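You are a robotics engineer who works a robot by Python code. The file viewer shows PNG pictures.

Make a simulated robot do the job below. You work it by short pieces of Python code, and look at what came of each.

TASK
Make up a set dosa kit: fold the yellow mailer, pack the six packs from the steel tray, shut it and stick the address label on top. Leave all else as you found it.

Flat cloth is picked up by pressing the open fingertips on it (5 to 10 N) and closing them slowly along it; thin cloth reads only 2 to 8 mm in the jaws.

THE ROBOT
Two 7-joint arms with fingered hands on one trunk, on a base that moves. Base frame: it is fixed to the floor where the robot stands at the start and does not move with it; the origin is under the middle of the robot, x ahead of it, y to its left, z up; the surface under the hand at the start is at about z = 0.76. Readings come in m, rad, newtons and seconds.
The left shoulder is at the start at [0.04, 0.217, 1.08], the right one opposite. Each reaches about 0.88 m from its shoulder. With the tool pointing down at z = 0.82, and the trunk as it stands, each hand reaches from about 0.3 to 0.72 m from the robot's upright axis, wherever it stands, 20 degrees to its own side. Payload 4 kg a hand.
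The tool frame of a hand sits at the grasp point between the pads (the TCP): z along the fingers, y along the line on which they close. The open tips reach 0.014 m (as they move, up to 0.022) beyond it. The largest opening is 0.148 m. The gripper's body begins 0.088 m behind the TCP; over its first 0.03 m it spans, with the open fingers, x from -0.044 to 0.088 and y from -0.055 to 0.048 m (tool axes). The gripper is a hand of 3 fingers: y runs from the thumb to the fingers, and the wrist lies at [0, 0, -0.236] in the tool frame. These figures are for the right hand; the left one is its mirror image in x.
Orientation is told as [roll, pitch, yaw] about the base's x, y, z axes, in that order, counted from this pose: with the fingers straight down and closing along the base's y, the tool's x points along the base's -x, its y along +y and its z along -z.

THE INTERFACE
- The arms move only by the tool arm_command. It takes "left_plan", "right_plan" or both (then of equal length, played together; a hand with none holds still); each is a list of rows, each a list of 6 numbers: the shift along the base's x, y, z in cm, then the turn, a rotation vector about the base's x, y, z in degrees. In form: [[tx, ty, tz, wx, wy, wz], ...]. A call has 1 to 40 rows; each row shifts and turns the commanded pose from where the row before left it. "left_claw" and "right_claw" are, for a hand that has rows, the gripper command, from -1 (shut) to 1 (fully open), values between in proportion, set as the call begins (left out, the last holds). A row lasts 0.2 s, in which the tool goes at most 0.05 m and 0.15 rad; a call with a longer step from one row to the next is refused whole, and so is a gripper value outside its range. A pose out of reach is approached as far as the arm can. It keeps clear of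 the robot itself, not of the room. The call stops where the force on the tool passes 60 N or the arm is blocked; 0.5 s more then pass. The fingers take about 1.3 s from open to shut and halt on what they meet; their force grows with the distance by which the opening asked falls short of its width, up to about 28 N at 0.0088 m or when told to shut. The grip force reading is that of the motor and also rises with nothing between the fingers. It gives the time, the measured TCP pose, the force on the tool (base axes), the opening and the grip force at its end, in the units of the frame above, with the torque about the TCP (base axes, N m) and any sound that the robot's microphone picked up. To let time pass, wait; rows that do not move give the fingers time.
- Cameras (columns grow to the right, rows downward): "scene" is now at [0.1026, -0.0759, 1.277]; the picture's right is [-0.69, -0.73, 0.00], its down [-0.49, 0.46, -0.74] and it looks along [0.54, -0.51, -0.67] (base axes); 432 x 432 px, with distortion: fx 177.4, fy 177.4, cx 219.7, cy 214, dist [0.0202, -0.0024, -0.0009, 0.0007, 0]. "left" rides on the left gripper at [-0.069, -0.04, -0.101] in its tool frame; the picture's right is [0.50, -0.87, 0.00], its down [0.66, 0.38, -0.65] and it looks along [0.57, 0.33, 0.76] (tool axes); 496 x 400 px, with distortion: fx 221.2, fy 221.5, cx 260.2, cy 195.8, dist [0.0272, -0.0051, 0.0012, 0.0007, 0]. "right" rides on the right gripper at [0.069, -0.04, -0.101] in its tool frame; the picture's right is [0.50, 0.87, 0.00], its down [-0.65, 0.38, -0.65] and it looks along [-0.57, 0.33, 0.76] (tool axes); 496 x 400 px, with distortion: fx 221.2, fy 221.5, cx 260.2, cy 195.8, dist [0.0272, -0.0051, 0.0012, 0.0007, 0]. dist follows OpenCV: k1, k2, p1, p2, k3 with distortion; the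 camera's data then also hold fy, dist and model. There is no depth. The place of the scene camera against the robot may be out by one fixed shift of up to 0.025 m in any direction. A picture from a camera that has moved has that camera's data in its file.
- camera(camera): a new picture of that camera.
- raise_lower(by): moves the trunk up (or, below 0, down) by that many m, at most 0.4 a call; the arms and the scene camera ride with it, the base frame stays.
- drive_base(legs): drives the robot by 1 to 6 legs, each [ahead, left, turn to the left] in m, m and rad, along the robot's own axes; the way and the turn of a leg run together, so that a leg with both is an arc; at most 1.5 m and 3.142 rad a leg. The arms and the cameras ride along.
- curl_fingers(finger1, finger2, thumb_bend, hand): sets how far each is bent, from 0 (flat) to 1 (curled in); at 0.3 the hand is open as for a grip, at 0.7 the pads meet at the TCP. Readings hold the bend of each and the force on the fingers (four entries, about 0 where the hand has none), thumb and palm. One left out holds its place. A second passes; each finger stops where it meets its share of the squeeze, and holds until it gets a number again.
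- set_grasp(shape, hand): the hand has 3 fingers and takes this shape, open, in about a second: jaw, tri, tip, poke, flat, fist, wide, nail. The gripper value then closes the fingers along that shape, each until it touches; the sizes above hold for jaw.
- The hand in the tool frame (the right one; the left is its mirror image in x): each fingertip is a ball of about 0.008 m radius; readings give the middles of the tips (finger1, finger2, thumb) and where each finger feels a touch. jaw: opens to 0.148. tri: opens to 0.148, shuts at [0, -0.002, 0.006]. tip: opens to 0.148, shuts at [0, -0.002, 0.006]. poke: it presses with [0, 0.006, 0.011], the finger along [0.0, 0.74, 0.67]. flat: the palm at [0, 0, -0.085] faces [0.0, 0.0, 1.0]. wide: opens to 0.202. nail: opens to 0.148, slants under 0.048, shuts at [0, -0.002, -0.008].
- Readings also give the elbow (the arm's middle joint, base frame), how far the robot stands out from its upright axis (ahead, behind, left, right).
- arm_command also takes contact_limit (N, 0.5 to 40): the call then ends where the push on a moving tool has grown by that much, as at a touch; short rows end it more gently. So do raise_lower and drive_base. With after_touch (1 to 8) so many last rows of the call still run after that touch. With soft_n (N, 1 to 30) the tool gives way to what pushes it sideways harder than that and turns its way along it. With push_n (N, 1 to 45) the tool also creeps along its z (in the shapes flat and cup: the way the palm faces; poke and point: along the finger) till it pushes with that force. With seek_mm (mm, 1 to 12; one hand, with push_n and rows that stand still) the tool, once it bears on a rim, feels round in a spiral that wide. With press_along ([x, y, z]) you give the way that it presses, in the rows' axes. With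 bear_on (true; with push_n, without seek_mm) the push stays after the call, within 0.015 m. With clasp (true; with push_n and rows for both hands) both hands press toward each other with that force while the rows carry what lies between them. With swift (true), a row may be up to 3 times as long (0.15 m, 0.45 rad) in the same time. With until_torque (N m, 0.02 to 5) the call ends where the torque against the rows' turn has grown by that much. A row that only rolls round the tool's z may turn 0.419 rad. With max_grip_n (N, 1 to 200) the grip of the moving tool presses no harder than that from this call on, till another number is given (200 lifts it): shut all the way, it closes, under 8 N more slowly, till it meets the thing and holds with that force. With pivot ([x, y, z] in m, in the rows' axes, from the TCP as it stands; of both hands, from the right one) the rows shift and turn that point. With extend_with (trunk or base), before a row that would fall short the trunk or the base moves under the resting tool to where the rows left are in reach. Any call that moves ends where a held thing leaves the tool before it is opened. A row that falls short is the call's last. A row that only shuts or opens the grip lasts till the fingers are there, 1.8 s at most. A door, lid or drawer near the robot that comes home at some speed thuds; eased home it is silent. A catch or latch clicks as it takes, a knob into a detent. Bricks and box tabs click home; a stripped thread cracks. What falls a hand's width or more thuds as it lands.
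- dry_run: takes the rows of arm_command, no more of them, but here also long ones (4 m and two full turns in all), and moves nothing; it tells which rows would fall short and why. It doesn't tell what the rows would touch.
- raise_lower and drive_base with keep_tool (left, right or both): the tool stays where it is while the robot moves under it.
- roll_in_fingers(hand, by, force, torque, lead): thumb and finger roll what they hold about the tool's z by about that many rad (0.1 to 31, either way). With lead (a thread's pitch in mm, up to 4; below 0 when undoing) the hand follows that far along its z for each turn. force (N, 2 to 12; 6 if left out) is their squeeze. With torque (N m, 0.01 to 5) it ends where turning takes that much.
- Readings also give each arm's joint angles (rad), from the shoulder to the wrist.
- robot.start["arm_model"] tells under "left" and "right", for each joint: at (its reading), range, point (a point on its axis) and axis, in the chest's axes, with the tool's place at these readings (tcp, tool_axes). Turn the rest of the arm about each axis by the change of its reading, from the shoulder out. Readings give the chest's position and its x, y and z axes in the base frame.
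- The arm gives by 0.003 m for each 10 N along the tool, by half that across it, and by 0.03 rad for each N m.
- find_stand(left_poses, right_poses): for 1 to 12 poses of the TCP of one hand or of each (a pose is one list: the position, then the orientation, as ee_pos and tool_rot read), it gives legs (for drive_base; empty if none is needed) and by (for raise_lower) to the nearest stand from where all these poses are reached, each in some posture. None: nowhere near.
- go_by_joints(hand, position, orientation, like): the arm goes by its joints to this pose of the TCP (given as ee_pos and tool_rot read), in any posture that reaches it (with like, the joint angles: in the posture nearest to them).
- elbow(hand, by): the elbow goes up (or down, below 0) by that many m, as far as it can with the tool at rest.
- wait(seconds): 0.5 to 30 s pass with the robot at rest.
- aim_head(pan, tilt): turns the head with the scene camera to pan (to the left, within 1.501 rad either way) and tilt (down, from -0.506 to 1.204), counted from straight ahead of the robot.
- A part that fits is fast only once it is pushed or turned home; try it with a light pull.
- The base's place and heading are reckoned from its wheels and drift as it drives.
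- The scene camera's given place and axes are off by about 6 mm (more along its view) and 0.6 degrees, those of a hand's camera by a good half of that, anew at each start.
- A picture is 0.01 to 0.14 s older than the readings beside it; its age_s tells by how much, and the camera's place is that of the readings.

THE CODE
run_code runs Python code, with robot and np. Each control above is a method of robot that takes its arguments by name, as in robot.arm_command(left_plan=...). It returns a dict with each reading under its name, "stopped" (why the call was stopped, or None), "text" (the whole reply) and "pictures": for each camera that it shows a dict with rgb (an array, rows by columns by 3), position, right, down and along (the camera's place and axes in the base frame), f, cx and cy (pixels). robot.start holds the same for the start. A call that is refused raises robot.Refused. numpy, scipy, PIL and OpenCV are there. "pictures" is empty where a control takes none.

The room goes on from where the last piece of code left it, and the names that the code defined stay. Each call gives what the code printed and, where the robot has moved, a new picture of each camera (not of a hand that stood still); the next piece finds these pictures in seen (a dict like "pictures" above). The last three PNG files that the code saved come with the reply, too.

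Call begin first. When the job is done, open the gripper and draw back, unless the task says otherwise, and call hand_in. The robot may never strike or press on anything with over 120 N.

Request:
begin()

```text
The code runs in /workdir/runs/start0.
time_s: 0.0
left_ee_pos: [0.451, -0.0425, 1.0131]
left_tool_rot: [-0.001, 0.002, 0.002]
left_contact_force: [-0.5, 0.0, 0.0]
left_torque: [-0.01, -0.01, 0.01]
left_grip_width: 0.1478
left_gripper_force: 0.0
left_shape: jaw
left_bend: [0.3, 0.3, 0.3]
left_finger forces: [0.1, 0.1, 0.1, 0.0, 0.0, 0.0]
left_fingertips: [[-0.0707, 0.0409, 0.0062], [0.071, 0.0403, 0.0059], [0.0, -0.0829, 0.0059]]
left_joint angles: [1.95, 0.117, -1.543, 1.527, -1.878, 2.032, -0.817]
left_elbow: [0.3788, 0.2295, 1.217]
right_ee_pos: [0.3919, -0.419, 0.981]
right_tool_rot: [0.001, 0.002, 0.001]
right_contact_force: [-0.2, 0.9, 1.2]
right_torque: [-0.02, -0.02, -0.02]
right_grip_width: 0.148
right_gripper_force: 0.0
right_shape: jaw
right_bend: [0.3, 0.3, 0.3]
right_finger forces: [0.0, 0.0, 0.0, 0.0, 0.0, 0.1]
right_fingertips: [[0.0707, 0.0408, 0.0064], [-0.0714, 0.041, 0.006], [-0.001, -0.0825, 0.0054]]
right_joint angles: [-0.278, 2.232, 0.194, 1.918, -1.429, 1.478, 1.555]
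right_elbow: [0.1304, -0.5018, 1.2923]
trunk travel left (down, up): [-0.25, 0.256]
robot x, y, heading: [-0.0011, -0.0001, 0.001]
stands out: [0.545, 0.276, 0.286, 0.583]
chest position: [0.0045, -0.0015, 1.0795]
chest axes: [[1.0, 0.0, -0.004], [0.0, 1.0, 0.0019], [0.004, -0.0019, 1.0]]
head pan, tilt: [-0.757, 0.728]
at 0 s; pictures: scene, right, left
```

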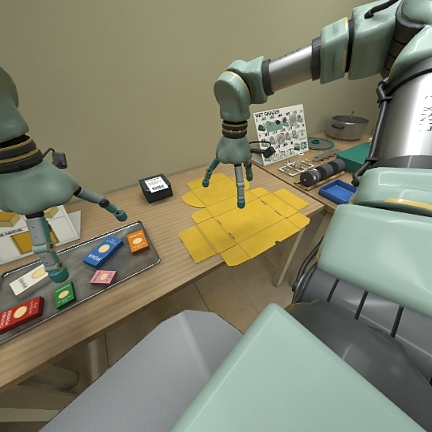

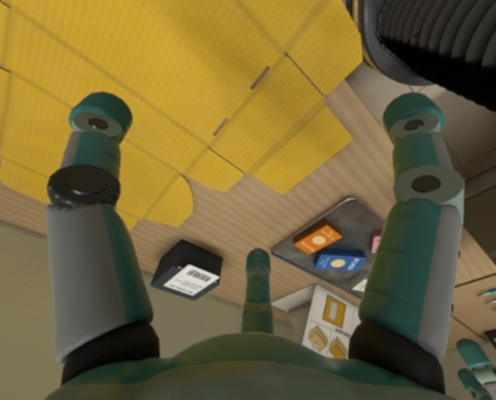

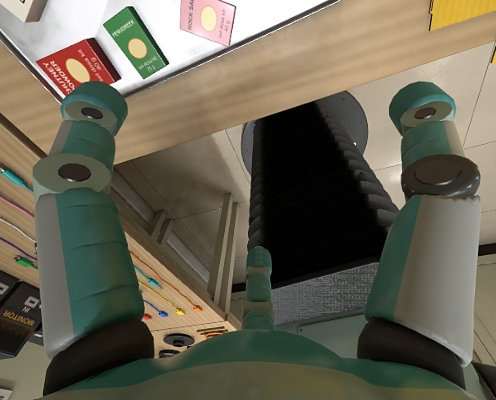

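```python
import cv2, json
from PIL import Image
print(robot.start.keys())
for k,v in robot.start.items():
    if k not in('pictures','text'): print(k, v)
for c,p in robot.start['pictures'].items():
    print(c,{k:(v if k!='rgb' else v.shape) for k,v in p.items()})
def save(img,name,s=2):
    im=Image.fromarray(img); im=im.resize((int(im.width*s),int(im.height*s)),Image.LANCZOS); im.save(name)
save(robot.start['pictures']['scene']['rgb'],'a.png',3)
save(robot.start['pictures']['right']['rgb'],'b.png',2.5)
```

```text
dict_keys(['stopped', 'text', 'time_s', 'left_ee_pos', 'left_tool_rot', 'left_contact_force', 'left_torque', 'left_grip_width', 'left_gripper_force', 'left_shape', 'left_bend', 'left_finger forces', 'left_fingertips', 'left_joint angles', 'left_elbow', 'right_ee_pos', 'right_tool_rot', 'right_contact_force', 'right_torque', 'right_grip_width', 'right_gripper_force', 'right_shape', 'right_bend', 'right_finger forces', 'right_fingertips', 'right_joint angles', 'right_elbow', 'trunk travel left (down, up)', 'robot x, y, heading', 'stands out', 'chest position', 'chest axes', 'head pan, tilt', 'pictures', 'arm_model'])
stopped None
time_s 0.0
left_ee_pos [0.451, -0.0425, 1.0131]
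left_tool_rot [-0.001, 0.002, 0.002]
left_contact_force [-0.5, 0.0, 0.0]
left_torque [-0.01, -0.01, 0.01]
left_grip_width 0.1478
left_gripper_force 0.0
left_shape jaw
left_bend [0.3, 0.3, 0.3]
left_finger forces [0.1, 0.1, 0.1, 0.0, 0.0, 0.0]
left_fingertips [[-0.0707, 0.0409, 0.0062], [0.071, 0.0403, 0.0059], [0.0, -0.0829, 0.0059]]
left_joint angles [1.95, 0.117, -1.543, 1.527, -1.878, 2.032, -0.817]
left_elbow [0.3788, 0.2295, 1.217]
right_ee_pos [0.3919, -0.419, 0.981]
right_tool_rot [0.001, 0.002, 0.001]
right_contact_force [-0.2, 0.9, 1.2]
right_torque [-0.02, -0.02, -0.02]
right_grip_width 0.148
right_gripper_force 0.0
right_shape jaw
right_bend [0.3, 0.3, 0.3]
right_finger forces [0.0, 0.0, 0.0, 0.0, 0.0, 0.1]
right_fingertips [[0.0707, 0.0408, 0.0064], [-0.0714, 0.041, 0.006], [-0.001, -0.0825, 0.0054]]
right_joint angles [-0.278, 2.232, 0.194, 1.918, -1.429, 1.478, 1.555]
right_elbow [0.1304, -0.5018, 1.2923]
trunk travel left (down, up) [-0.25, 0.256]
robot x, y, heading [-0.0011, -0.0001, 0.001]
stands out [0.545, 0.276, 0.286, 0.583]
chest position [0.0045, -0.0015, 1.0795]
chest axes [[1.0, 0.0, -0.004], [0.0, 1.0, 0.0019], [0.004, -0.0019, 1.0]]
head pan, tilt [-0.757, 0.728]
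arm_model {'left': {'at': [1.94883, 0.11764, -1.54322, 1.52786, -1.87867, 2.03104, -0.81681], 'range': [[-1.15192, 2.96706], [-0.40143, 2.56563], [-2.56563, 2.56563], [0.03491, 2.51327], [-2.86234, 2.86234], [-2.86234, 2.86234], [-3.00197, 3.00197]], 'point': [[0.0357, 0.1485, 0.0007], [0.0357, 0.2186, 0.0006], [0.1367, 0.2316, 0.0411], [0.3753, 0.2319, 0.1378], [0.4151, 0.149, 0.1565], [0.4412, -0.0373, 0.173], [0.4416, -0.0375, 0.118]], 'axis': [[0.0, -1.0, 0.0019], [-0.3727, 0.0018, 0.9279], [-0.9215, -0.1181, -0.3699], [0.3756, -0.0292, -0.9263], [-0.1381, 0.9866, -0.0871], [0.5887, 0.6337, 0.5019], [-0.0066, 0.0034, 1.0]], 'slides': [False, False, False, False, False, False, False], 'tcp': [0.4427, -0.0381, -0.0627], 'tool_axes': [[-1.0, -0.0013, -0.0066], [-0.0013, 1.0, -0.0034], [0.0066, -0.0034, -1.0]]}, 'right': {'at': [-0.27786, 2.23158, 0.19356, 1.91829, -1.42908, 1.47847, 1.55561], 'range': [[-1.15192, 2.96706], [-0.40143, 2.56563], [-2.56563, 2.56563], [0.03491, 2.51327], [-2.86234, 2.86234], [-2.86234, 2.86234], [-3.00197, 3.00197]], 'point': [[0.0357, -0.1444, 0.0012], [0.0357, -0.2145, 0.0014], [0.0539, -0.3009, 0.0663], [0.126, -0.4989, 0.2141], [0.2182, -0.4863, 0.2017], [0.3826, -0.4146, 0.1424], [0.3829, -0.4148, 0.0874]], 'axis': [[0.0, -1.0, 0.0019], [-0.9627, 0.0005, 0.2706], [0.166, -0.7884, 0.5923], [0.0245, 0.6038, 0.7968], [0.8703, 0.3793, -0.3142], [0.0166, 0.8646, -0.5021], [0.007, -0.0024, -1.0]], 'slides': [False, False, False, False, False, False, False], 'tcp': [0.3842, -0.4152, -0.0933], 'tool_axes': [[-1.0, 0.0, -0.007], [0.0, 1.0, -0.0024], [0.007, -0.0024, -1.0]]}}
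scene {'position': array([ 0.1026, -0.0759,  1.277 ]), 'right': array([-0.6877, -0.726 ,  0.0013]), 'down': array([-0.4856,  0.4585, -0.7443]), 'along': array([ 0.5398, -0.5125, -0.6678]), 'f': 177.4, 'cx': 219.7, 'cy': 214.0, 'fy': 177.4, 'dist': array([ 0.0202, -0.0024, -0.0009,  0.0007,  0.    ]), 'model': 'radial', 'age_s': 0.046, 'rgb': (432, 432, 3)}
right {'position': array([ 0.324 , -0.4595,  1.0821]), 'right': array([-0.5001,  0.866 ,  0.0026]), 'down': array([0.6565, 0.3772, 0.6532]), 'along': array([ 0.5647,  0.3284, -0.7572]), 'f': 221.2, 'cx': 260.2, 'cy': 195.8, 'fy': 221.5, 'dist': array([ 0.0272, -0.0051,  0.0012,  0.0007,  0.    ]), 'model': 'radial', 'age_s': 0.045, 'rgb': (400, 496, 3)}
left {'position': array([ 0.5196, -0.0824,  1.1122]), 'right': array([-0.4992, -0.8666,  0.0012]), 'down': array([-0.6551,  0.3783,  0.654 ]), 'along': array([-0.5672,  0.3256, -0.7565]), 'f': 221.2, 'cx': 260.2, 'cy': 195.8, 'fy': 221.5, 'dist': array([ 0.0272, -0.0051,  0.0012,  0.0007,  0.    ]), 'model': 'radial', 'age_s': 0.035, 'rgb': (400, 496, 3)}
at 0 s; pictures: a.png, b.png
```

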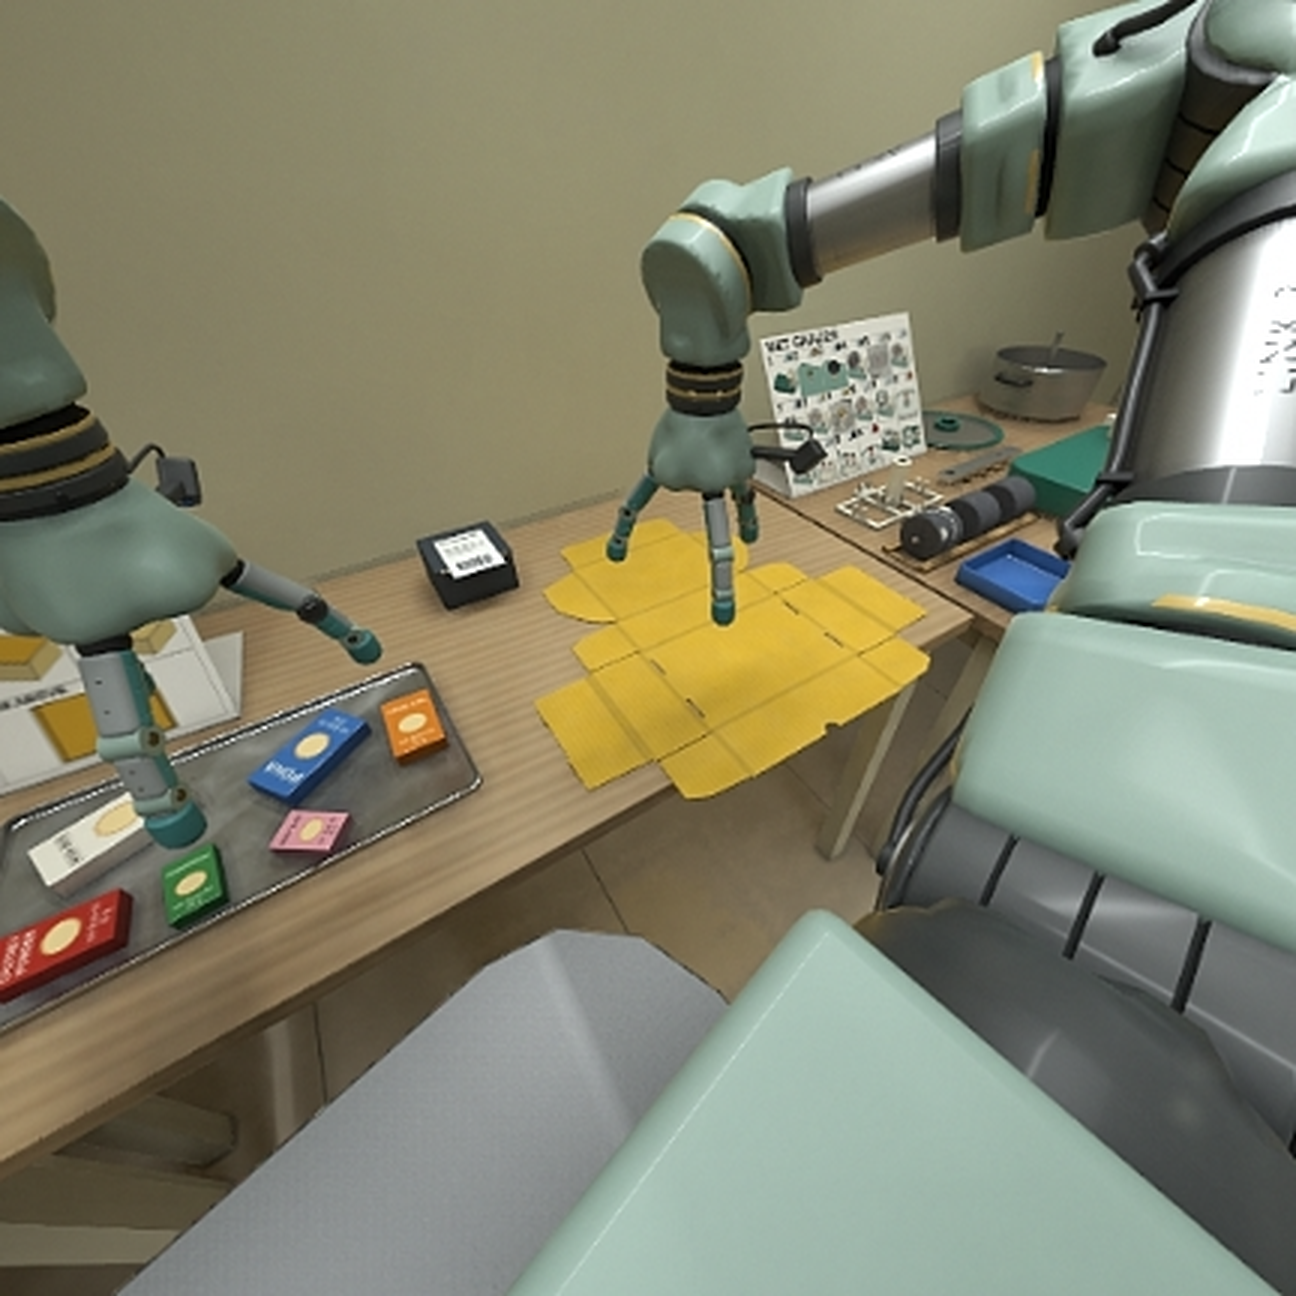

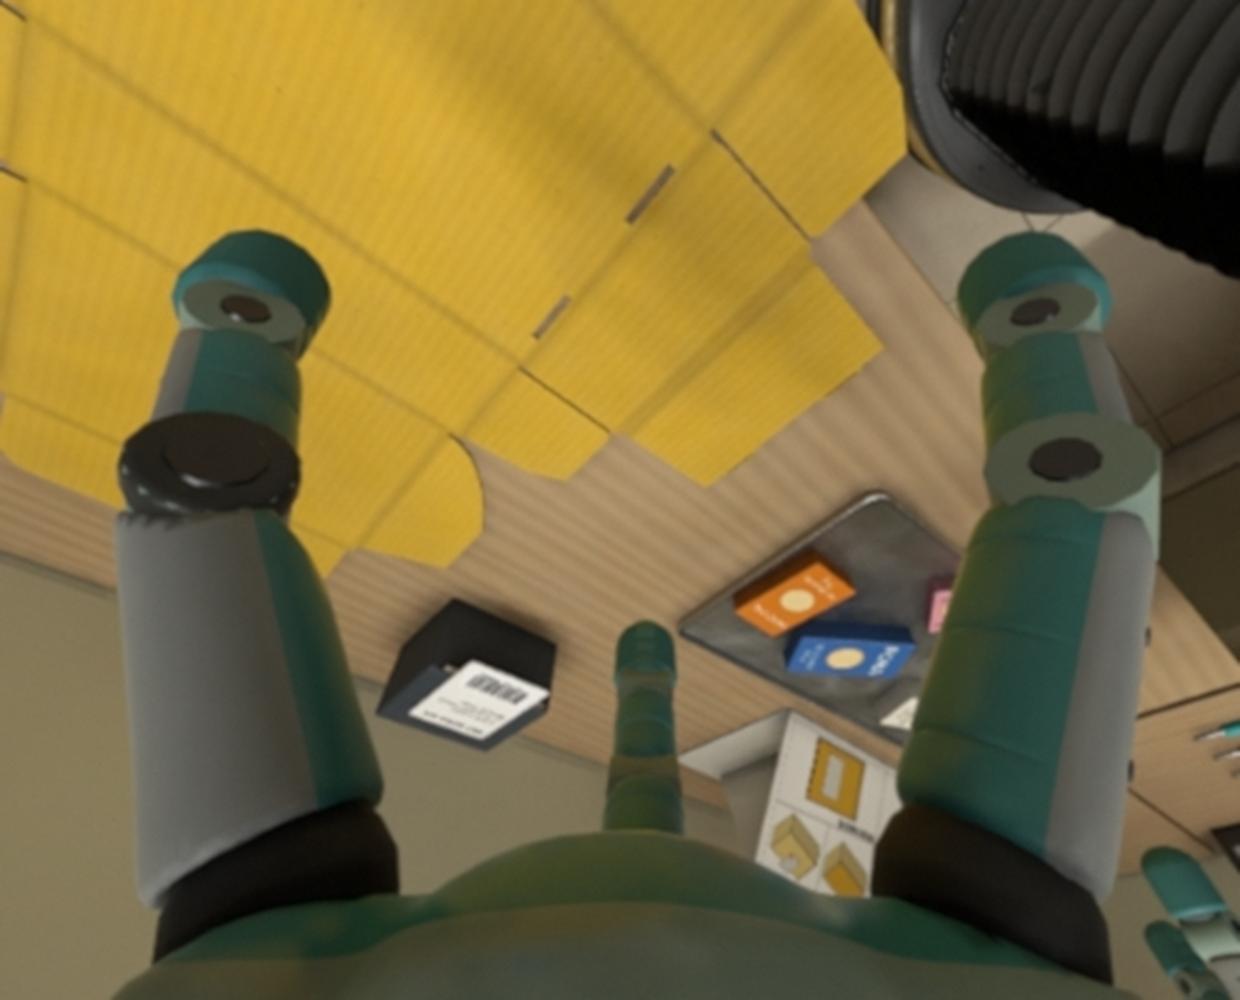

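```python
from scipy.spatial.transform import Rotation as Rot
R0=np.diag([-1.,1,-1])
def rpy2R(r): return Rot.from_euler('xyz',r).as_matrix()@R0
def R2rpy(R): return Rot.from_matrix(R@R0.T).as_euler('xyz')
def Kof(p): return np.array([[p['f'],0,p['cx']],[0,p.get('fy',p['f']),p['cy']],[0,0,1.]])
def ray(p,u,v):
    n=cv2.undistortPoints(np.array([[[u,v]]],float),Kof(p),np.array(p['dist'],float))[0,0]
    d=n[0]*p['right']+n[1]*p['down']+p['along']; return d/np.linalg.norm(d)
def hit(p,u,v,z=0.76):
    d=ray(p,u,v); t=(z-p['position'][2])/d[2]; return p['position']+t*d
def proj(p,X):
    X=np.atleast_2d(np.array(X,float))-p['position']
    c=np.stack([X@p['right'],X@p['down'],X@p['along']],1)
    uv,_=cv2.projectPoints(c,np.zeros(3),np.zeros(3),Kof(p),np.array(p['dist'],float)); return uv[:,0]
def tri(obs):
    A=np.zeros((3,3));b=np.zeros(3)
    for p,u,v in obs:
        d=ray(p,u,v);M=np.eye(3)-np.outer(d,d);A+=M;b+=M@p['position']
    X=np.linalg.solve(A,b); return X,[np.round(proj(p,X)[0]-[u,v],1) for p,u,v in obs]
def cam(c): return robot.camera(camera=c)['pictures'][c]
def ortho(p,x0,x1,y0,y1,z=0.76,res=0.001,name=None,grid=0.05):
    # picture: up=+x, left=+y
    xs=np.arange(x1,x0,-res); ys=np.arange(y1,y0,-res)
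    X,Y=np.meshgrid(xs,ys,indexing='ij'); P=np.stack([X.ravel(),Y.ravel(),np.full(X.size,z)],1)
    uv=proj(p,P); bad=((P-p['position'])@p['along'])<0.25*np.linalg.norm(P-p['position'],axis=1); uv[bad]=-10
    uv=uv.reshape(X.shape+(2,)).astype(np.float32)
    im=cv2.remap(p['rgb'],uv[...,0],uv[...,1],cv2.INTER_CUBIC)
    im=np.ascontiguousarray(im)
    if grid:
        for x in np.arange(np.ceil(x0/grid)*grid,x1,grid):
            r=int(round((x1-x)/res)); cv2.line(im,(0,r),(12,r),(255,0,0),1); cv2.putText(im,'%.2f'%x,(14,r+4),0,0.4,(255,0,0),1)
            for y in np.arange(np.ceil(y0/grid)*grid,y1,grid):
                c=int(round((y1-y)/res)); cv2.drawMarker(im,(c,r),(255,0,0),cv2.MARKER_CROSS,5,1)
        for y in np.arange(np.ceil(y0/grid)*grid,y1,grid):
            c=int(round((y1-y)/res)); cv2.putText(im,'%.2f'%y,(c-16,12),0,0.4,(255,0,0),1)
    if name: Image.fromarray(im).save(name)
    return im
S0=robot.start['pictures']
ortho(S0['scene'],0.2,0.95,-0.9,0.3,name='a.png')
r=robot.aim_head(pan=0.0,tilt=0.6)
save(cam('scene')['rgb'],'b.png',2.5)
r=robot.aim_head(pan=-0.5,tilt=0.8)
save(cam('scene')['rgb'],'c.png',2.5)
```

```text
at 3 s; pictures: scene, a.png, b.png, c.png
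```

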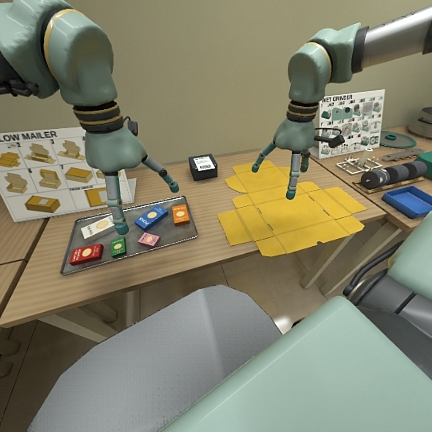

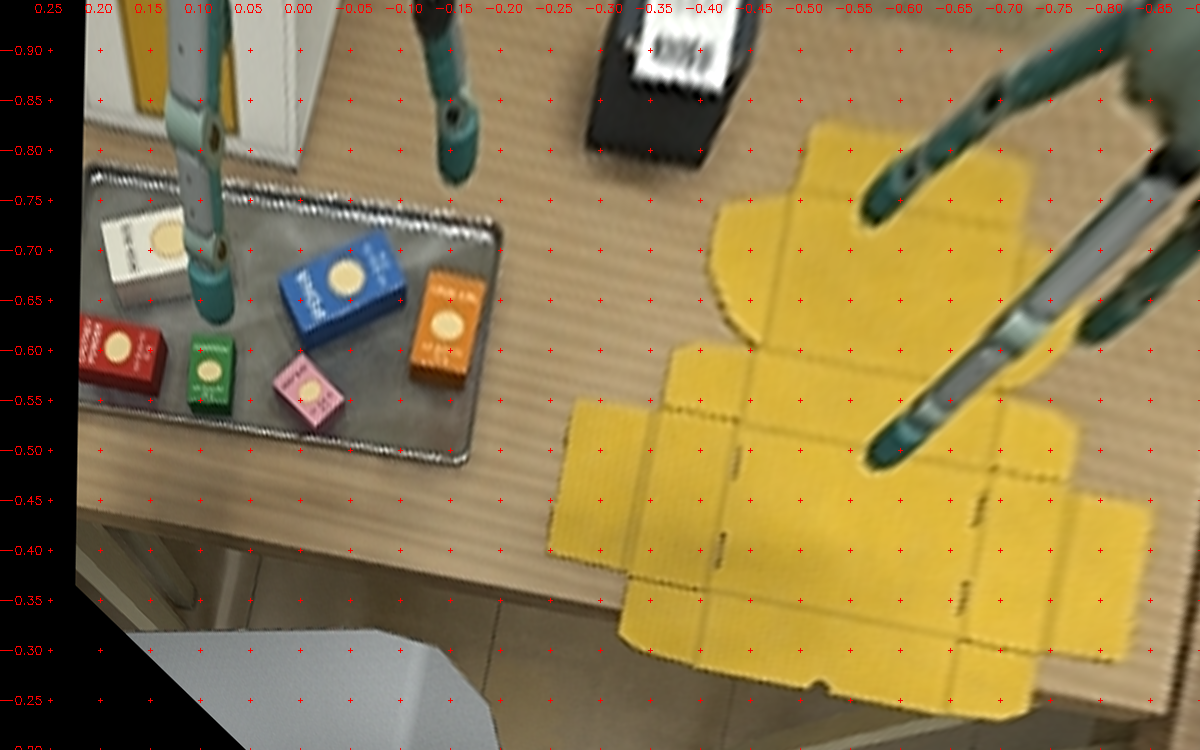

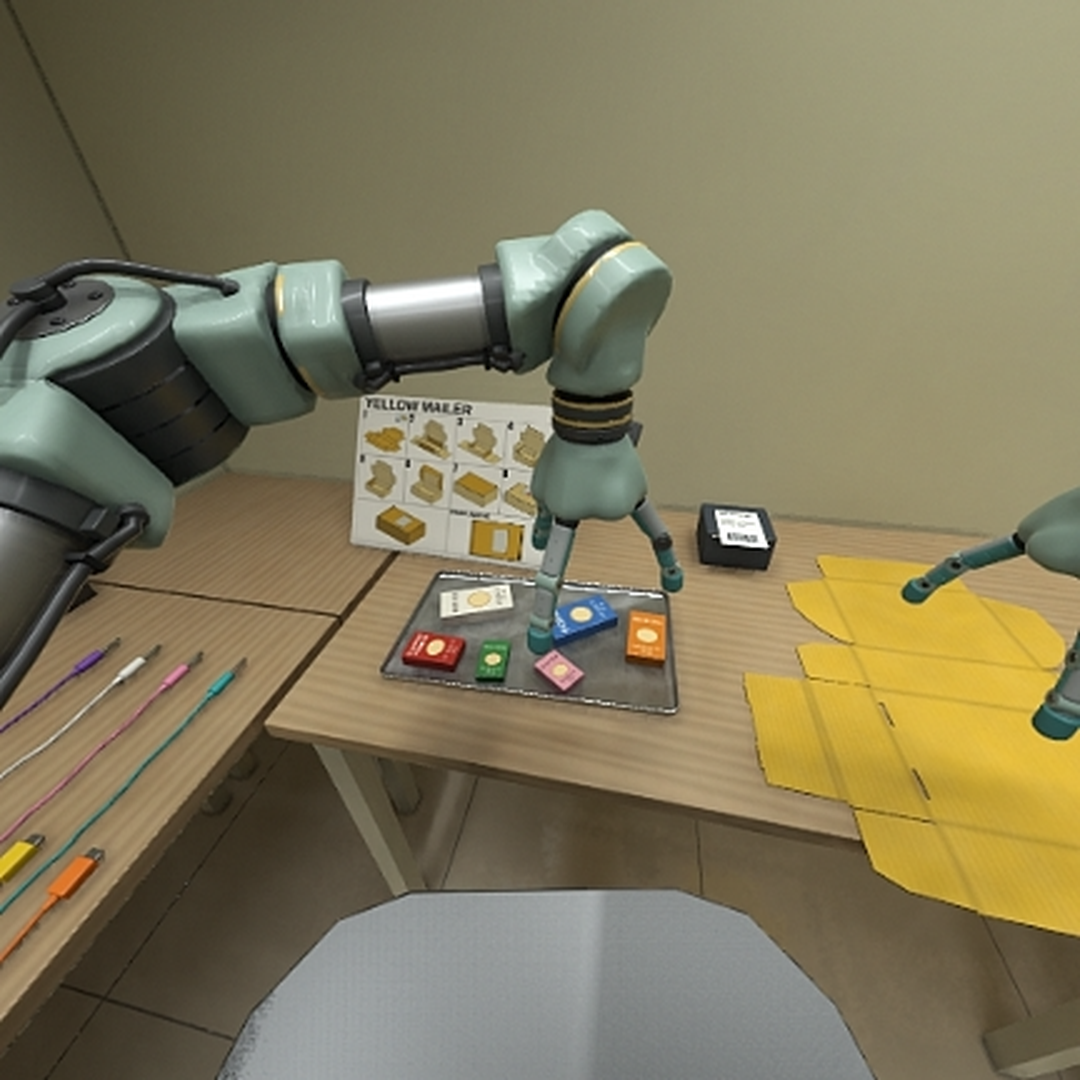

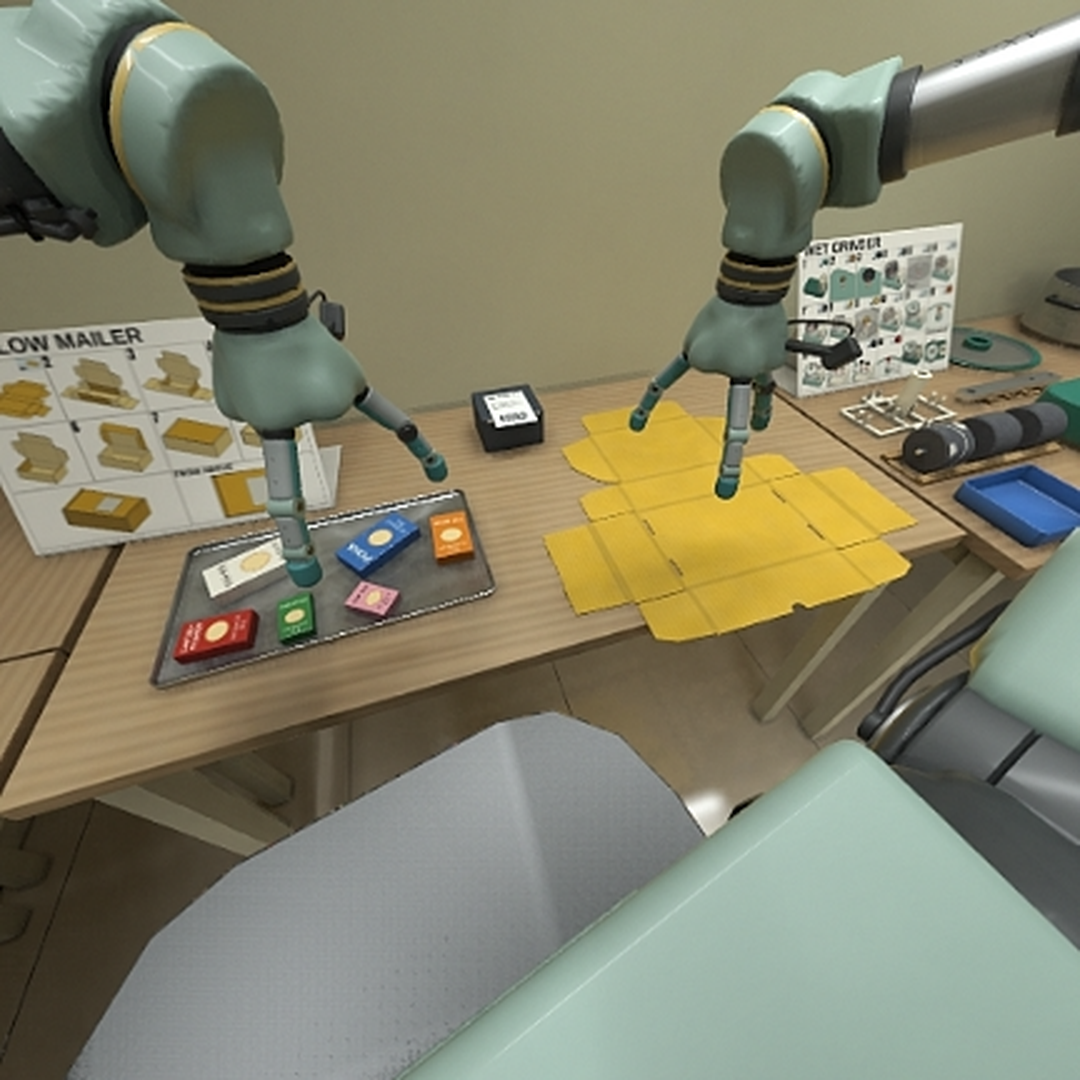

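```python
ST={'r':r}
def upd(r):
    ST['r']=r; return r
def pose(h):
    r=ST['r']; return np.array(r[h+'_ee_pos'],float), rpy2R(r[h+'_tool_rot'])
def show(r=None,hs=('left','right')):
    r=r or ST['r']
    if r.get('stopped'): print('STOPPED:',r['stopped'])
    for h in hs:
        print(h,'pos',r[h+'_ee_pos'],'rot',np.round(np.degrees(r[h+'_tool_rot']),1),'F',r[h+'_contact_force'],'T',r[h+'_torque'],'w',r[h+'_grip_width'],'gf',r[h+'_gripper_force'],'ff',r[h+'_finger forces'])
    for k in r:
        if 'sound' in k or 'touch' in k or 'heard' in k: print(k,r[k])
def rows_between(p0,Ra,p1,Rb,n):
    dp=(np.array(p1)-p0)/n*100; w=np.degrees(Rot.from_matrix(Rb@Ra.T).as_rotvec())/n
    return [list(map(float,np.r_[dp,w]))]*n
def nrows(p0,Ra,p1,Rb,step=0.03,ang=0.12):
    return int(max(1,np.ceil(np.linalg.norm(np.array(p1)-p0)/step),np.ceil(Rot.from_matrix(Rb@Ra.T).magnitude()/ang)))
def plan(h,wps,step=0.03,ang=0.12):
    p,R=pose(h); rows=[]
    for (q,Q) in wps:
        q=p if q is None else np.array(q,float); Q=R if Q is None else Q
        rows+=rows_between(p,R,q,Q,nrows(p,R,q,Q,step,ang)); p,R=q,Q
    return rows
def run(h,rows,**kw):
    for i in range(0,len(rows),40):
        r=upd(robot.arm_command(**{h+'_plan':rows[i:i+40]},**kw))
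        if r['stopped']: break
    return r
def move(h,p=None,R=None,step=0.03,ang=0.12,**kw):
    return run(h,plan(h,[(p,R)],step,ang),**kw)
CAM={'left':(np.array([-0.069,-0.04,-0.101]),np.array([[0.50,-0.866,0],[0.656,0.378,-0.653],[0.566,0.327,0.757]]).T),
     'right':(np.array([0.069,-0.04,-0.101]),np.array([[0.50,0.866,0],[-0.656,0.378,-0.653],[-0.566,0.327,0.757]]).T)}
def campose(h,cpos,target,down):
    a=np.array(target,float)-cpos; a/=np.linalg.norm(a); d=np.array(down,float); d=d-a*(a@d); d/=np.linalg.norm(d); rt=np.cross(d,a)
    C=np.stack([rt,d,a],1); R=Rot.from_matrix(C@CAM[h][1].T).as_matrix(); return np.array(cpos)-R@CAM[h][0],R
p=seen['scene']
print(hit(p,14,222),hit(p,132,203))
print(r['text'])
pp,RR=campose('left',np.array([0.62,0.2,1.06]),[0.9,0.24,0.84],[0,0,1]); print(pp,np.degrees(R2rpy(RR)))
print(robot.find_stand(left_poses=[list(pp)+list(R2rpy(RR))])['text'])
pp,RR=campose('right',np.array([0.62,0.2,1.06]),[0.9,0.24,0.84],[0,0,1]); print(pp,np.degrees(R2rpy(RR)))
print(robot.find_stand(right_poses=[list(pp)+list(R2rpy(RR))])['text'])
```

```text
[0.8797492  0.41248041 0.76      ] [0.78280973 0.00857576 0.76      ]
time_s: 2.8
left_ee_pos: [0.4507, -0.0422, 1.0129]
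left_tool_rot: [0.0, 0.002, 0.002]
left_contact_force: [0.5, 0.5, 0.1]
left_torque: [-0.03, 0.02, -0.02]
left_grip_width: 0.1478
left_gripper_force: 0.1
left_shape: jaw
left_bend: [0.3, 0.3, 0.3]
left_finger forces: [0.0, 0.0, 0.0, 0.0, 0.0, 0.0]
left_fingertips: [[-0.0707, 0.0409, 0.0062], [0.071, 0.0403, 0.0059], [0.0, -0.0829, 0.0059]]
left_joint angles: [1.95, 0.117, -1.545, 1.529, -1.878, 2.032, -0.817]
left_elbow: [0.3788, 0.2295, 1.217]
right_ee_pos: [0.3921, -0.4191, 0.9807]
right_tool_rot: [0.001, 0.002, 0.001]
right_contact_force: [-0.3, -0.1, 0.4]
right_torque: [0.0, 0.02, 0.03]
right_grip_width: 0.148
right_gripper_force: 0.1
right_shape: jaw
right_bend: [0.3, 0.3, 0.3]
right_finger forces: [0.1, 0.1, 0.1, 0.1, 0.0, 0.1]
right_fingertips: [[0.0707, 0.0408, 0.0064], [-0.0714, 0.041, 0.006], [-0.001, -0.0825, 0.0054]]
right_joint angles: [-0.279, 2.232, 0.194, 1.916, -1.428, 1.478, 1.553]
right_elbow: [0.1337, -0.5027, 1.2906]
trunk travel left (down, up): [-0.25, 0.256]
robot x, y, heading: [-0.0011, -0.0001, 0.001]
stands out: [0.545, 0.276, 0.286, 0.583]
chest position: [0.0045, -0.0014, 1.0795]
chest axes: [[1.0, 0.0, -0.004], [0.0, 1.0, 0.0019], [0.004, -0.0019, 1.0]]
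head pan, tilt: [-0.497, 0.798]
[0.71707578 0.21374022 0.97663635] [   5.70514738    9.80458676 -141.38856706]
legs: [[0.15, 0.075, 0.0]]
by: 0.0
[0.71704001 0.21399061 0.97663635] [  5.70514738  -9.80458676 -22.35122823]
legs: [[0.15, 0.15, 0.0], [0.0, 0.0, 0.524]]
by: 0.0
at 3 s; pictures: scene
```

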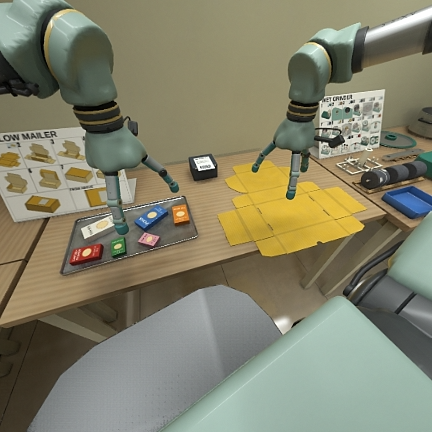

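```python
AM=robot.start['arm_model']
from scipy.optimize import least_squares
def fk_chest(h,q):
    m=AM[h]; R=np.eye(3); t=np.zeros(3); pts=[]
    for i in range(7):
        a=np.array(m['axis'][i]); a=a/np.linalg.norm(a); c=np.array(m['point'][i]); pts.append(R@c+t)
        Ri=Rot.from_rotvec(a*(q[i]-m['at'][i])).as_matrix()
        t=R@(c-Ri@c)+t; R=R@Ri
    return R@np.array(m['tcp'])+t, R@np.array(m['tool_axes']).T, np.array(pts)
def chest():
    r=ST['r']; return np.array(r['chest position']), np.array(r['chest axes']).T
def fk(h,q,ch=None):
    c,C=ch or chest(); p,R,pts=fk_chest(h,q); return c+C@p,C@R,pts@C.T+c
def ik(h,p,R,q0=None,ch=None,w=0.003):
    q0=np.array(ST['r'][h+'_joint angles'] if q0 is None else q0,float); rg=np.array(AM[h]['range'])
    def f(q):
        a,A,_=fk(h,q,ch); return np.r_[a-p,0.3*Rot.from_matrix(A@R.T).as_rotvec(),w*(q-q0)]
    s=least_squares(f,np.clip(q0,rg[:,0]+0.06,rg[:,1]-0.06),bounds=(rg[:,0]+0.05,rg[:,1]-0.05))
    return s.x,np.linalg.norm(s.fun[:6])
for h in('left','right'): print(fk(h,ST['r'][h+'_joint angles'])[:2],pose(h))
for cp in ([0.6,0.2,1.05],[0.62,0.17,1.0]):
    pp,RR=campose('left',np.array(cp),[0.88,0.22,0.86],[0,0,-1]); print(pp,np.degrees(R2rpy(RR)),RR.round(2))
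    print(ik('left',pp,RR))
    print(robot.dry_run(left_plan=plan('left',[(pp,RR)]))['text'])
```

```text
(array([ 0.44644966, -0.03910651,  1.0147527 ]), array([[-1.00002778e+00, -5.50044328e-04,  2.32397679e-03],
       [-5.17017109e-04,  1.00000746e+00,  1.27718107e-03],
       [-2.32906103e-03,  1.28448708e-03, -1.00003385e+00]])) (array([ 0.4507, -0.0422,  1.0129]), array([[-9.99996000e-01, -1.99999867e-03, -1.99999467e-03],
       [-1.99999467e-03,  9.99998000e-01, -3.99999467e-06],
       [ 1.99999867e-03, -4.23516474e-22, -9.99998000e-01]]))
(array([ 0.38890394, -0.41659359,  0.98401355]), array([[-1.00002553e+00, -1.06093077e-03,  3.58384745e-03],
       [-1.03643498e-03,  1.00000413e+00,  3.31549945e-05],
       [-3.58387629e-03,  2.93797675e-05, -1.00003076e+00]])) (array([ 0.3921, -0.4191,  0.9807]), array([[-9.99997500e-01, -9.97999336e-04, -2.00099667e-03],
       [-9.99997833e-04,  9.99999002e-01,  9.97999336e-04],
       [ 1.99999867e-03,  9.99997833e-04, -9.99997500e-01]]))
[0.70933022 0.20793609 0.98257655] [-103.23007966  -59.34024079  105.50247612] [[ 0.14 -0.    0.99]
 [-0.49  0.87  0.07]
 [-0.86 -0.5   0.12]]
(array([ 0.58597274, -0.35143   ,  0.41932117,  1.70680529, -2.81234   ,
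        0.63716018, -2.12674042]), np.float64(0.035766794496678966))
left hand would fall short: row 10, 11, 12, 13, 14, 15 (row 10: joint 5 at its end (1 is at the shoulder); short by 0.016 m and 0.087 rad; another posture of the arm reaches the last pose; with extend_with the robot looks for a place from which the rows are in reach)
left fingertips at the last pose, as now bent (base frame): [[0.704, 0.281, 1.025], [0.723, 0.211, 0.903], [0.714, 0.139, 1.025]]
[0.7341646  0.19208352 0.9448569 ] [-114.66375447  -57.58621745  122.057342  ] [[ 0.28 -0.05  0.96]
 [-0.45  0.87  0.18]
 [-0.84 -0.49  0.22]]
(array([ 1.93459305,  0.0207805 , -2.51563   ,  1.27358534, -2.81234   ,
        1.36373398,  0.78316306]), np.float64(0.16153493597811336))
left hand would fall short: row 10, 11, 12, 13, 14, 15, 16 (row 10: joint 3, 5 at its end (1 is at the shoulder); short by 0.01 m and 0.052 rad; another posture of the arm reaches the last pose; with extend_with the robot looks for a place from which the rows are in reach)
left fingertips at the last pose, as now bent (base frame): [[0.716, 0.262, 0.986], [0.757, 0.197, 0.866], [0.743, 0.122, 0.986]]
at 3 s; pictures: scene
```

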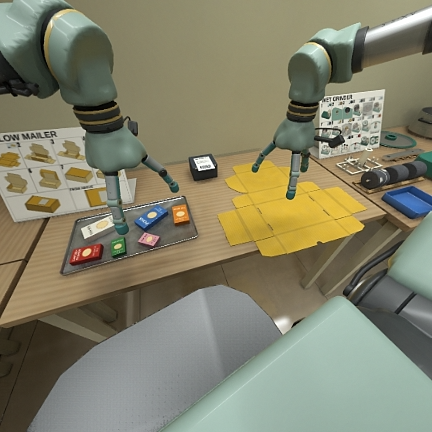

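```python
pp,RR=campose('left',np.array([0.5,0.17,1.1]),[0.88,0.22,0.84],[0,0,-1])
print(pp)
r=upd(robot.go_by_joints(hand='left',position=list(pp),orientation=list(R2rpy(RR)))); show(); print(r['left_joint angles'])
save(cam('left')['rgb'],'a.png',2.5)
```

```text
[0.60859501 0.18441638 1.03246266]
left pos [0.6081, 0.1847, 1.0318] rot [-103.   -59.5  108.6] F [-0.8, -0.9, 0.0] T [0.02, -0.01, -0.03] w 0.1478 gf 0.0 ff [0.0, 0.1, 0.0, 0.0, 0.0, 0.1]
right pos [0.392, -0.4189, 0.9808] rot [0.1 0.1 0.1] F [0.6, 0.0, 0.4] T [0.02, 0.03, 0.01] w 0.148 gf 0.0 ff [0.0, 0.0, 0.1, 0.1, 0.1, 0.1]
[1.752, 0.627, -2.082, 2.231, 0.586, -2.19, -1.452]
at 10 s; pictures: scene, left, a.png
```

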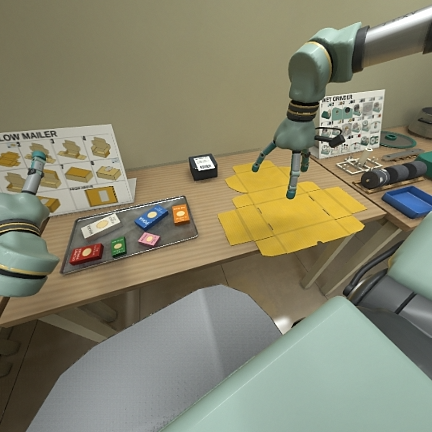

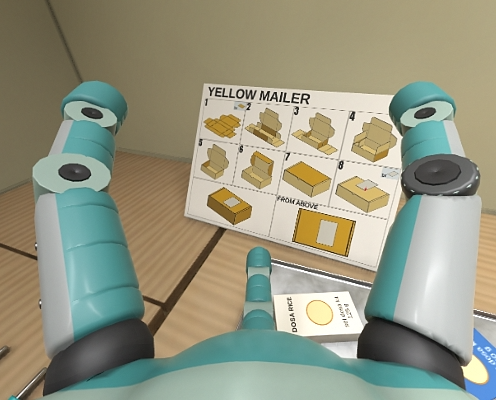

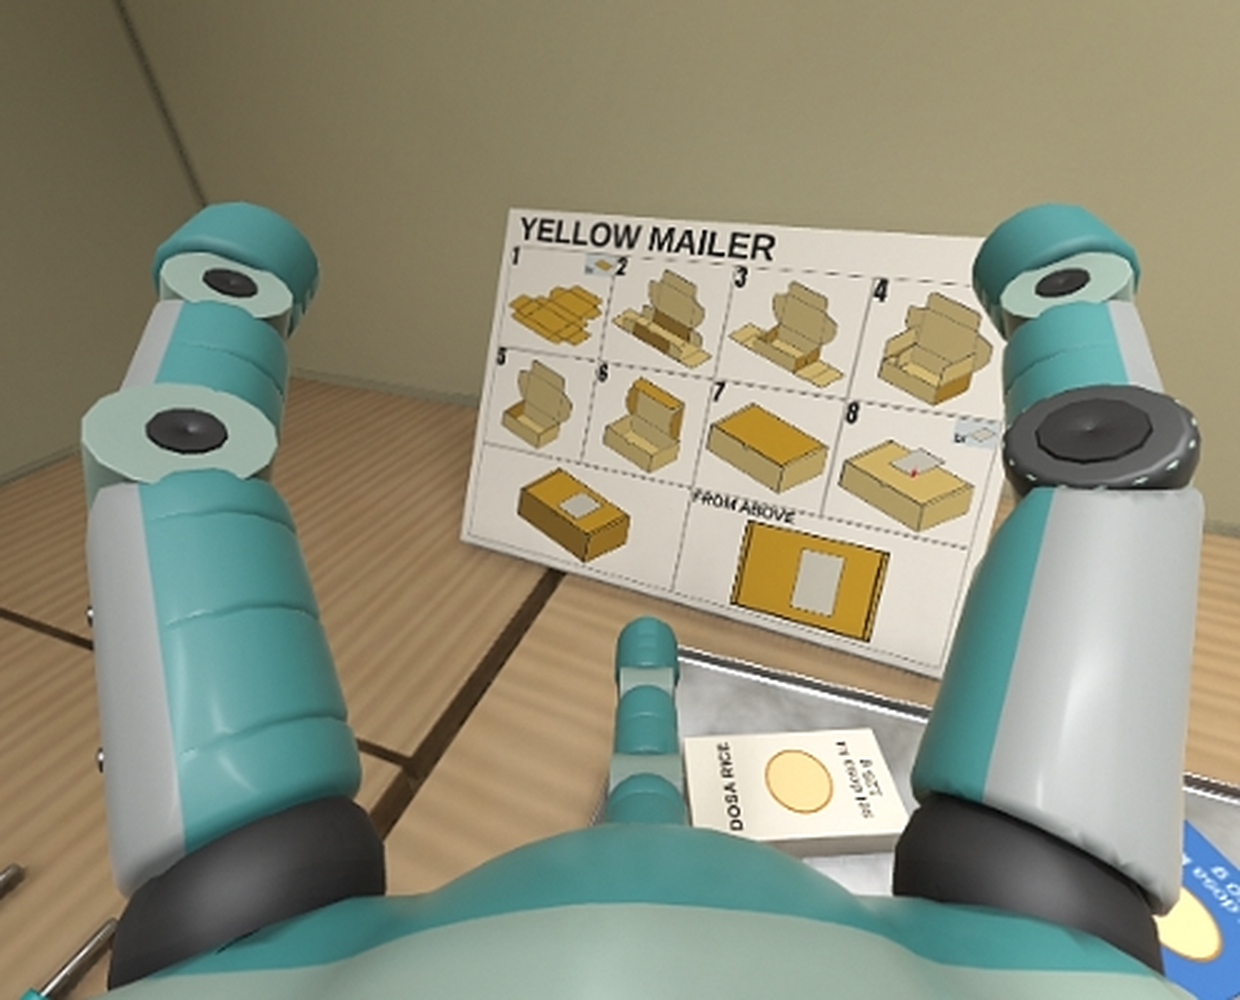

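```python
pl=seen['left']; ps=seen['scene']
print(hit(pl,461/2.5,541/2.5),hit(pl,945/2.5,677/2.5))
print(tri([(pl,393,96),(ps,111,124)]))
A=hit(pl,461/2.5,541/2.5);B=hit(pl,945/2.5,677/2.5)
for lean in (10,15,20,25):
    u=(B-A)/np.linalg.norm(B-A); back=np.cross([0,0,1],u); up=np.cos(np.radians(lean))*np.array([0,0,1])+np.sin(np.radians(lean))*back
    n=np.cross(u,up); d=ray(pl,512/2.5,209/2.5); X=pl['position']+d*((A-pl['position'])@n)/(d@n); print(lean,X,(X-A)@u,(X-A)@up)
```

```text
[0.88435918 0.40302462 0.76      ] [ 0.78295791 -0.00654258  0.76      ]
(array([ 0.99866234, -0.02769654,  1.00671964]), [array([0.3, 3.5]), array([-1.2, -1.7])])
10 [0.91526753 0.32109632 1.0418171 ] 0.07209910693679254 0.2861645855655528
15 [0.94334936 0.33136328 1.03797568] 0.0553842732621546 0.28778160422207943
20 [0.9719694  0.34182701 1.03406064] 0.0383490815887357 0.2916492416344228
25 [1.00159776 0.3526594  1.03000766] 0.020713719674234896 0.29792049541250726
at 10 s; pictures: none, as the robot has not moved
```

```python
lean=np.radians(24); u=(B-A)/np.linalg.norm(B-A); back=np.cross([0,0,1],u); up=np.cos(lean)*np.array([0,0,1])+np.sin(lean)*back; n=np.cross(u,up)
print(n)
def cardview(p,name,s0=0,s1=0.43,t0=0,t1=0.3,res=0.00033):
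    ss=np.arange(s0,s1,res); tt=np.arange(t1,t0,-res); T,S=np.meshgrid(tt,ss,indexing='ij')
    P=A+S.reshape(-1,1)*u+T.reshape(-1,1)*up; uv=proj(p,P).reshape(T.shape+(2,)).astype(np.float32)
    Image.fromarray(cv2.remap(p['rgb'],uv[...,0],uv[...,1],cv2.INTER_LANCZOS4)).save(name)
tg=A+0.13*u+0.15*up
pp,RR=campose('left',tg+0.245*n,tg,[0,0,-1]); print(pp,(pp-A)@n)
d=robot.dry_run(left_plan=plan('left',[(pp,RR)])); print(d['text'])
if 'short' not in d['text']:
    r=move('left',pp,RR,step=0.02); show(hs=['left']); cardview(cam('left'),'a.png',0,0.28,0.05,0.3,0.00022)
```

```text
[-0.8867716   0.21954826  0.40673664]
[0.81133776 0.28730863 0.94951027] 0.11642884611232628
every row is in reach
left fingertips at the last pose, as now bent (base frame): [[0.823, 0.358, 0.991], [0.841, 0.28, 0.874], [0.789, 0.22, 0.992]]
left pos [0.8112, 0.2866, 0.9505] rot [-120.9  -56.   102.6] F [0.7, 0.3, 0.3] T [0.0, 0.02, 0.0] w 0.1478 gf 0.0 ff [0.0, 0.0, 0.0, 0.1, 0.1, 0.1]
at 13 s; pictures: scene, left, a.png
```

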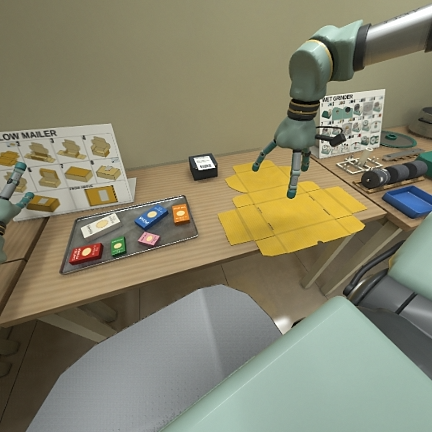

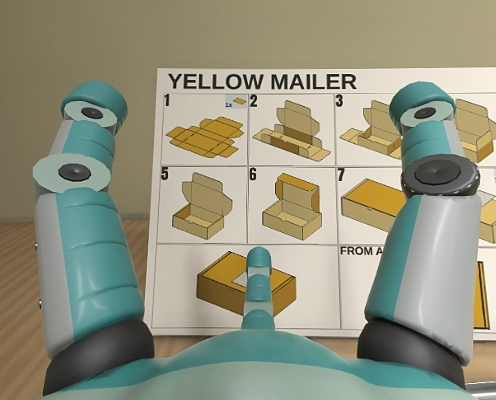

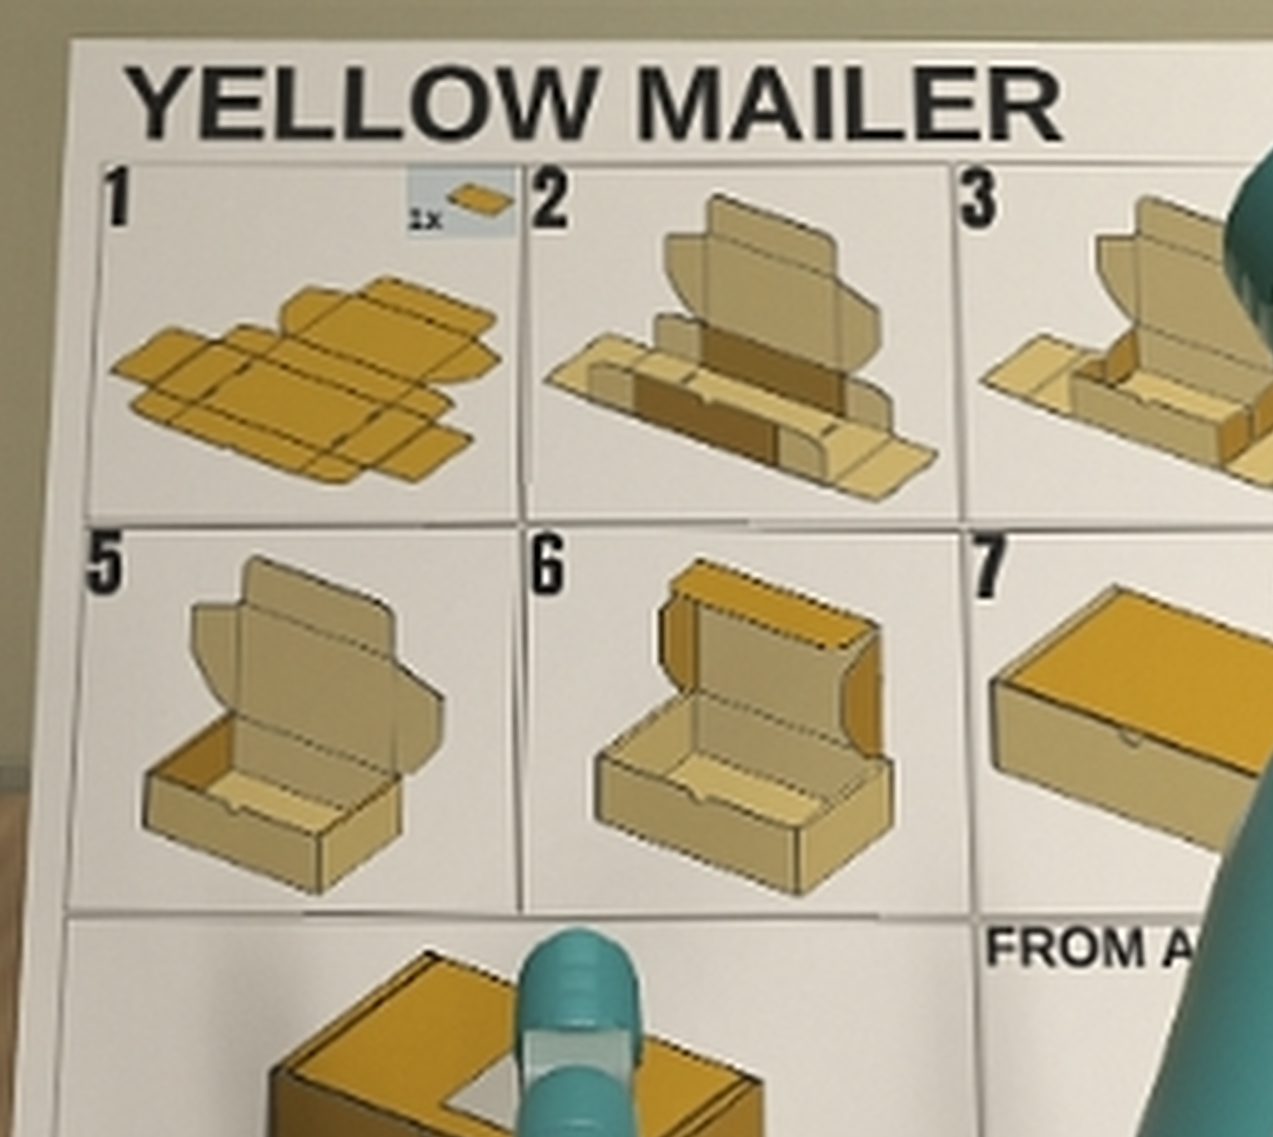

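```python
tg=A+0.32*u+0.14*up
pp,RR=campose('left',tg+0.24*n,tg,[0,0,-1])
r=move('left',pp,RR,step=0.02); show(hs=['left']); cardview(cam('left'),'a.png',0.18,0.45,0.0,0.28,0.00022)
```

```text
left pos [0.7661, 0.1037, 0.9377] rot [-120.8  -56.   102.7] F [1.2, 0.3, -0.1] T [0.01, 0.01, -0.04] w 0.1478 gf 0.1 ff [0.2, 0.0, 0.0, 0.0, 0.0, 0.0]
at 16 s; pictures: scene, left, a.png
```

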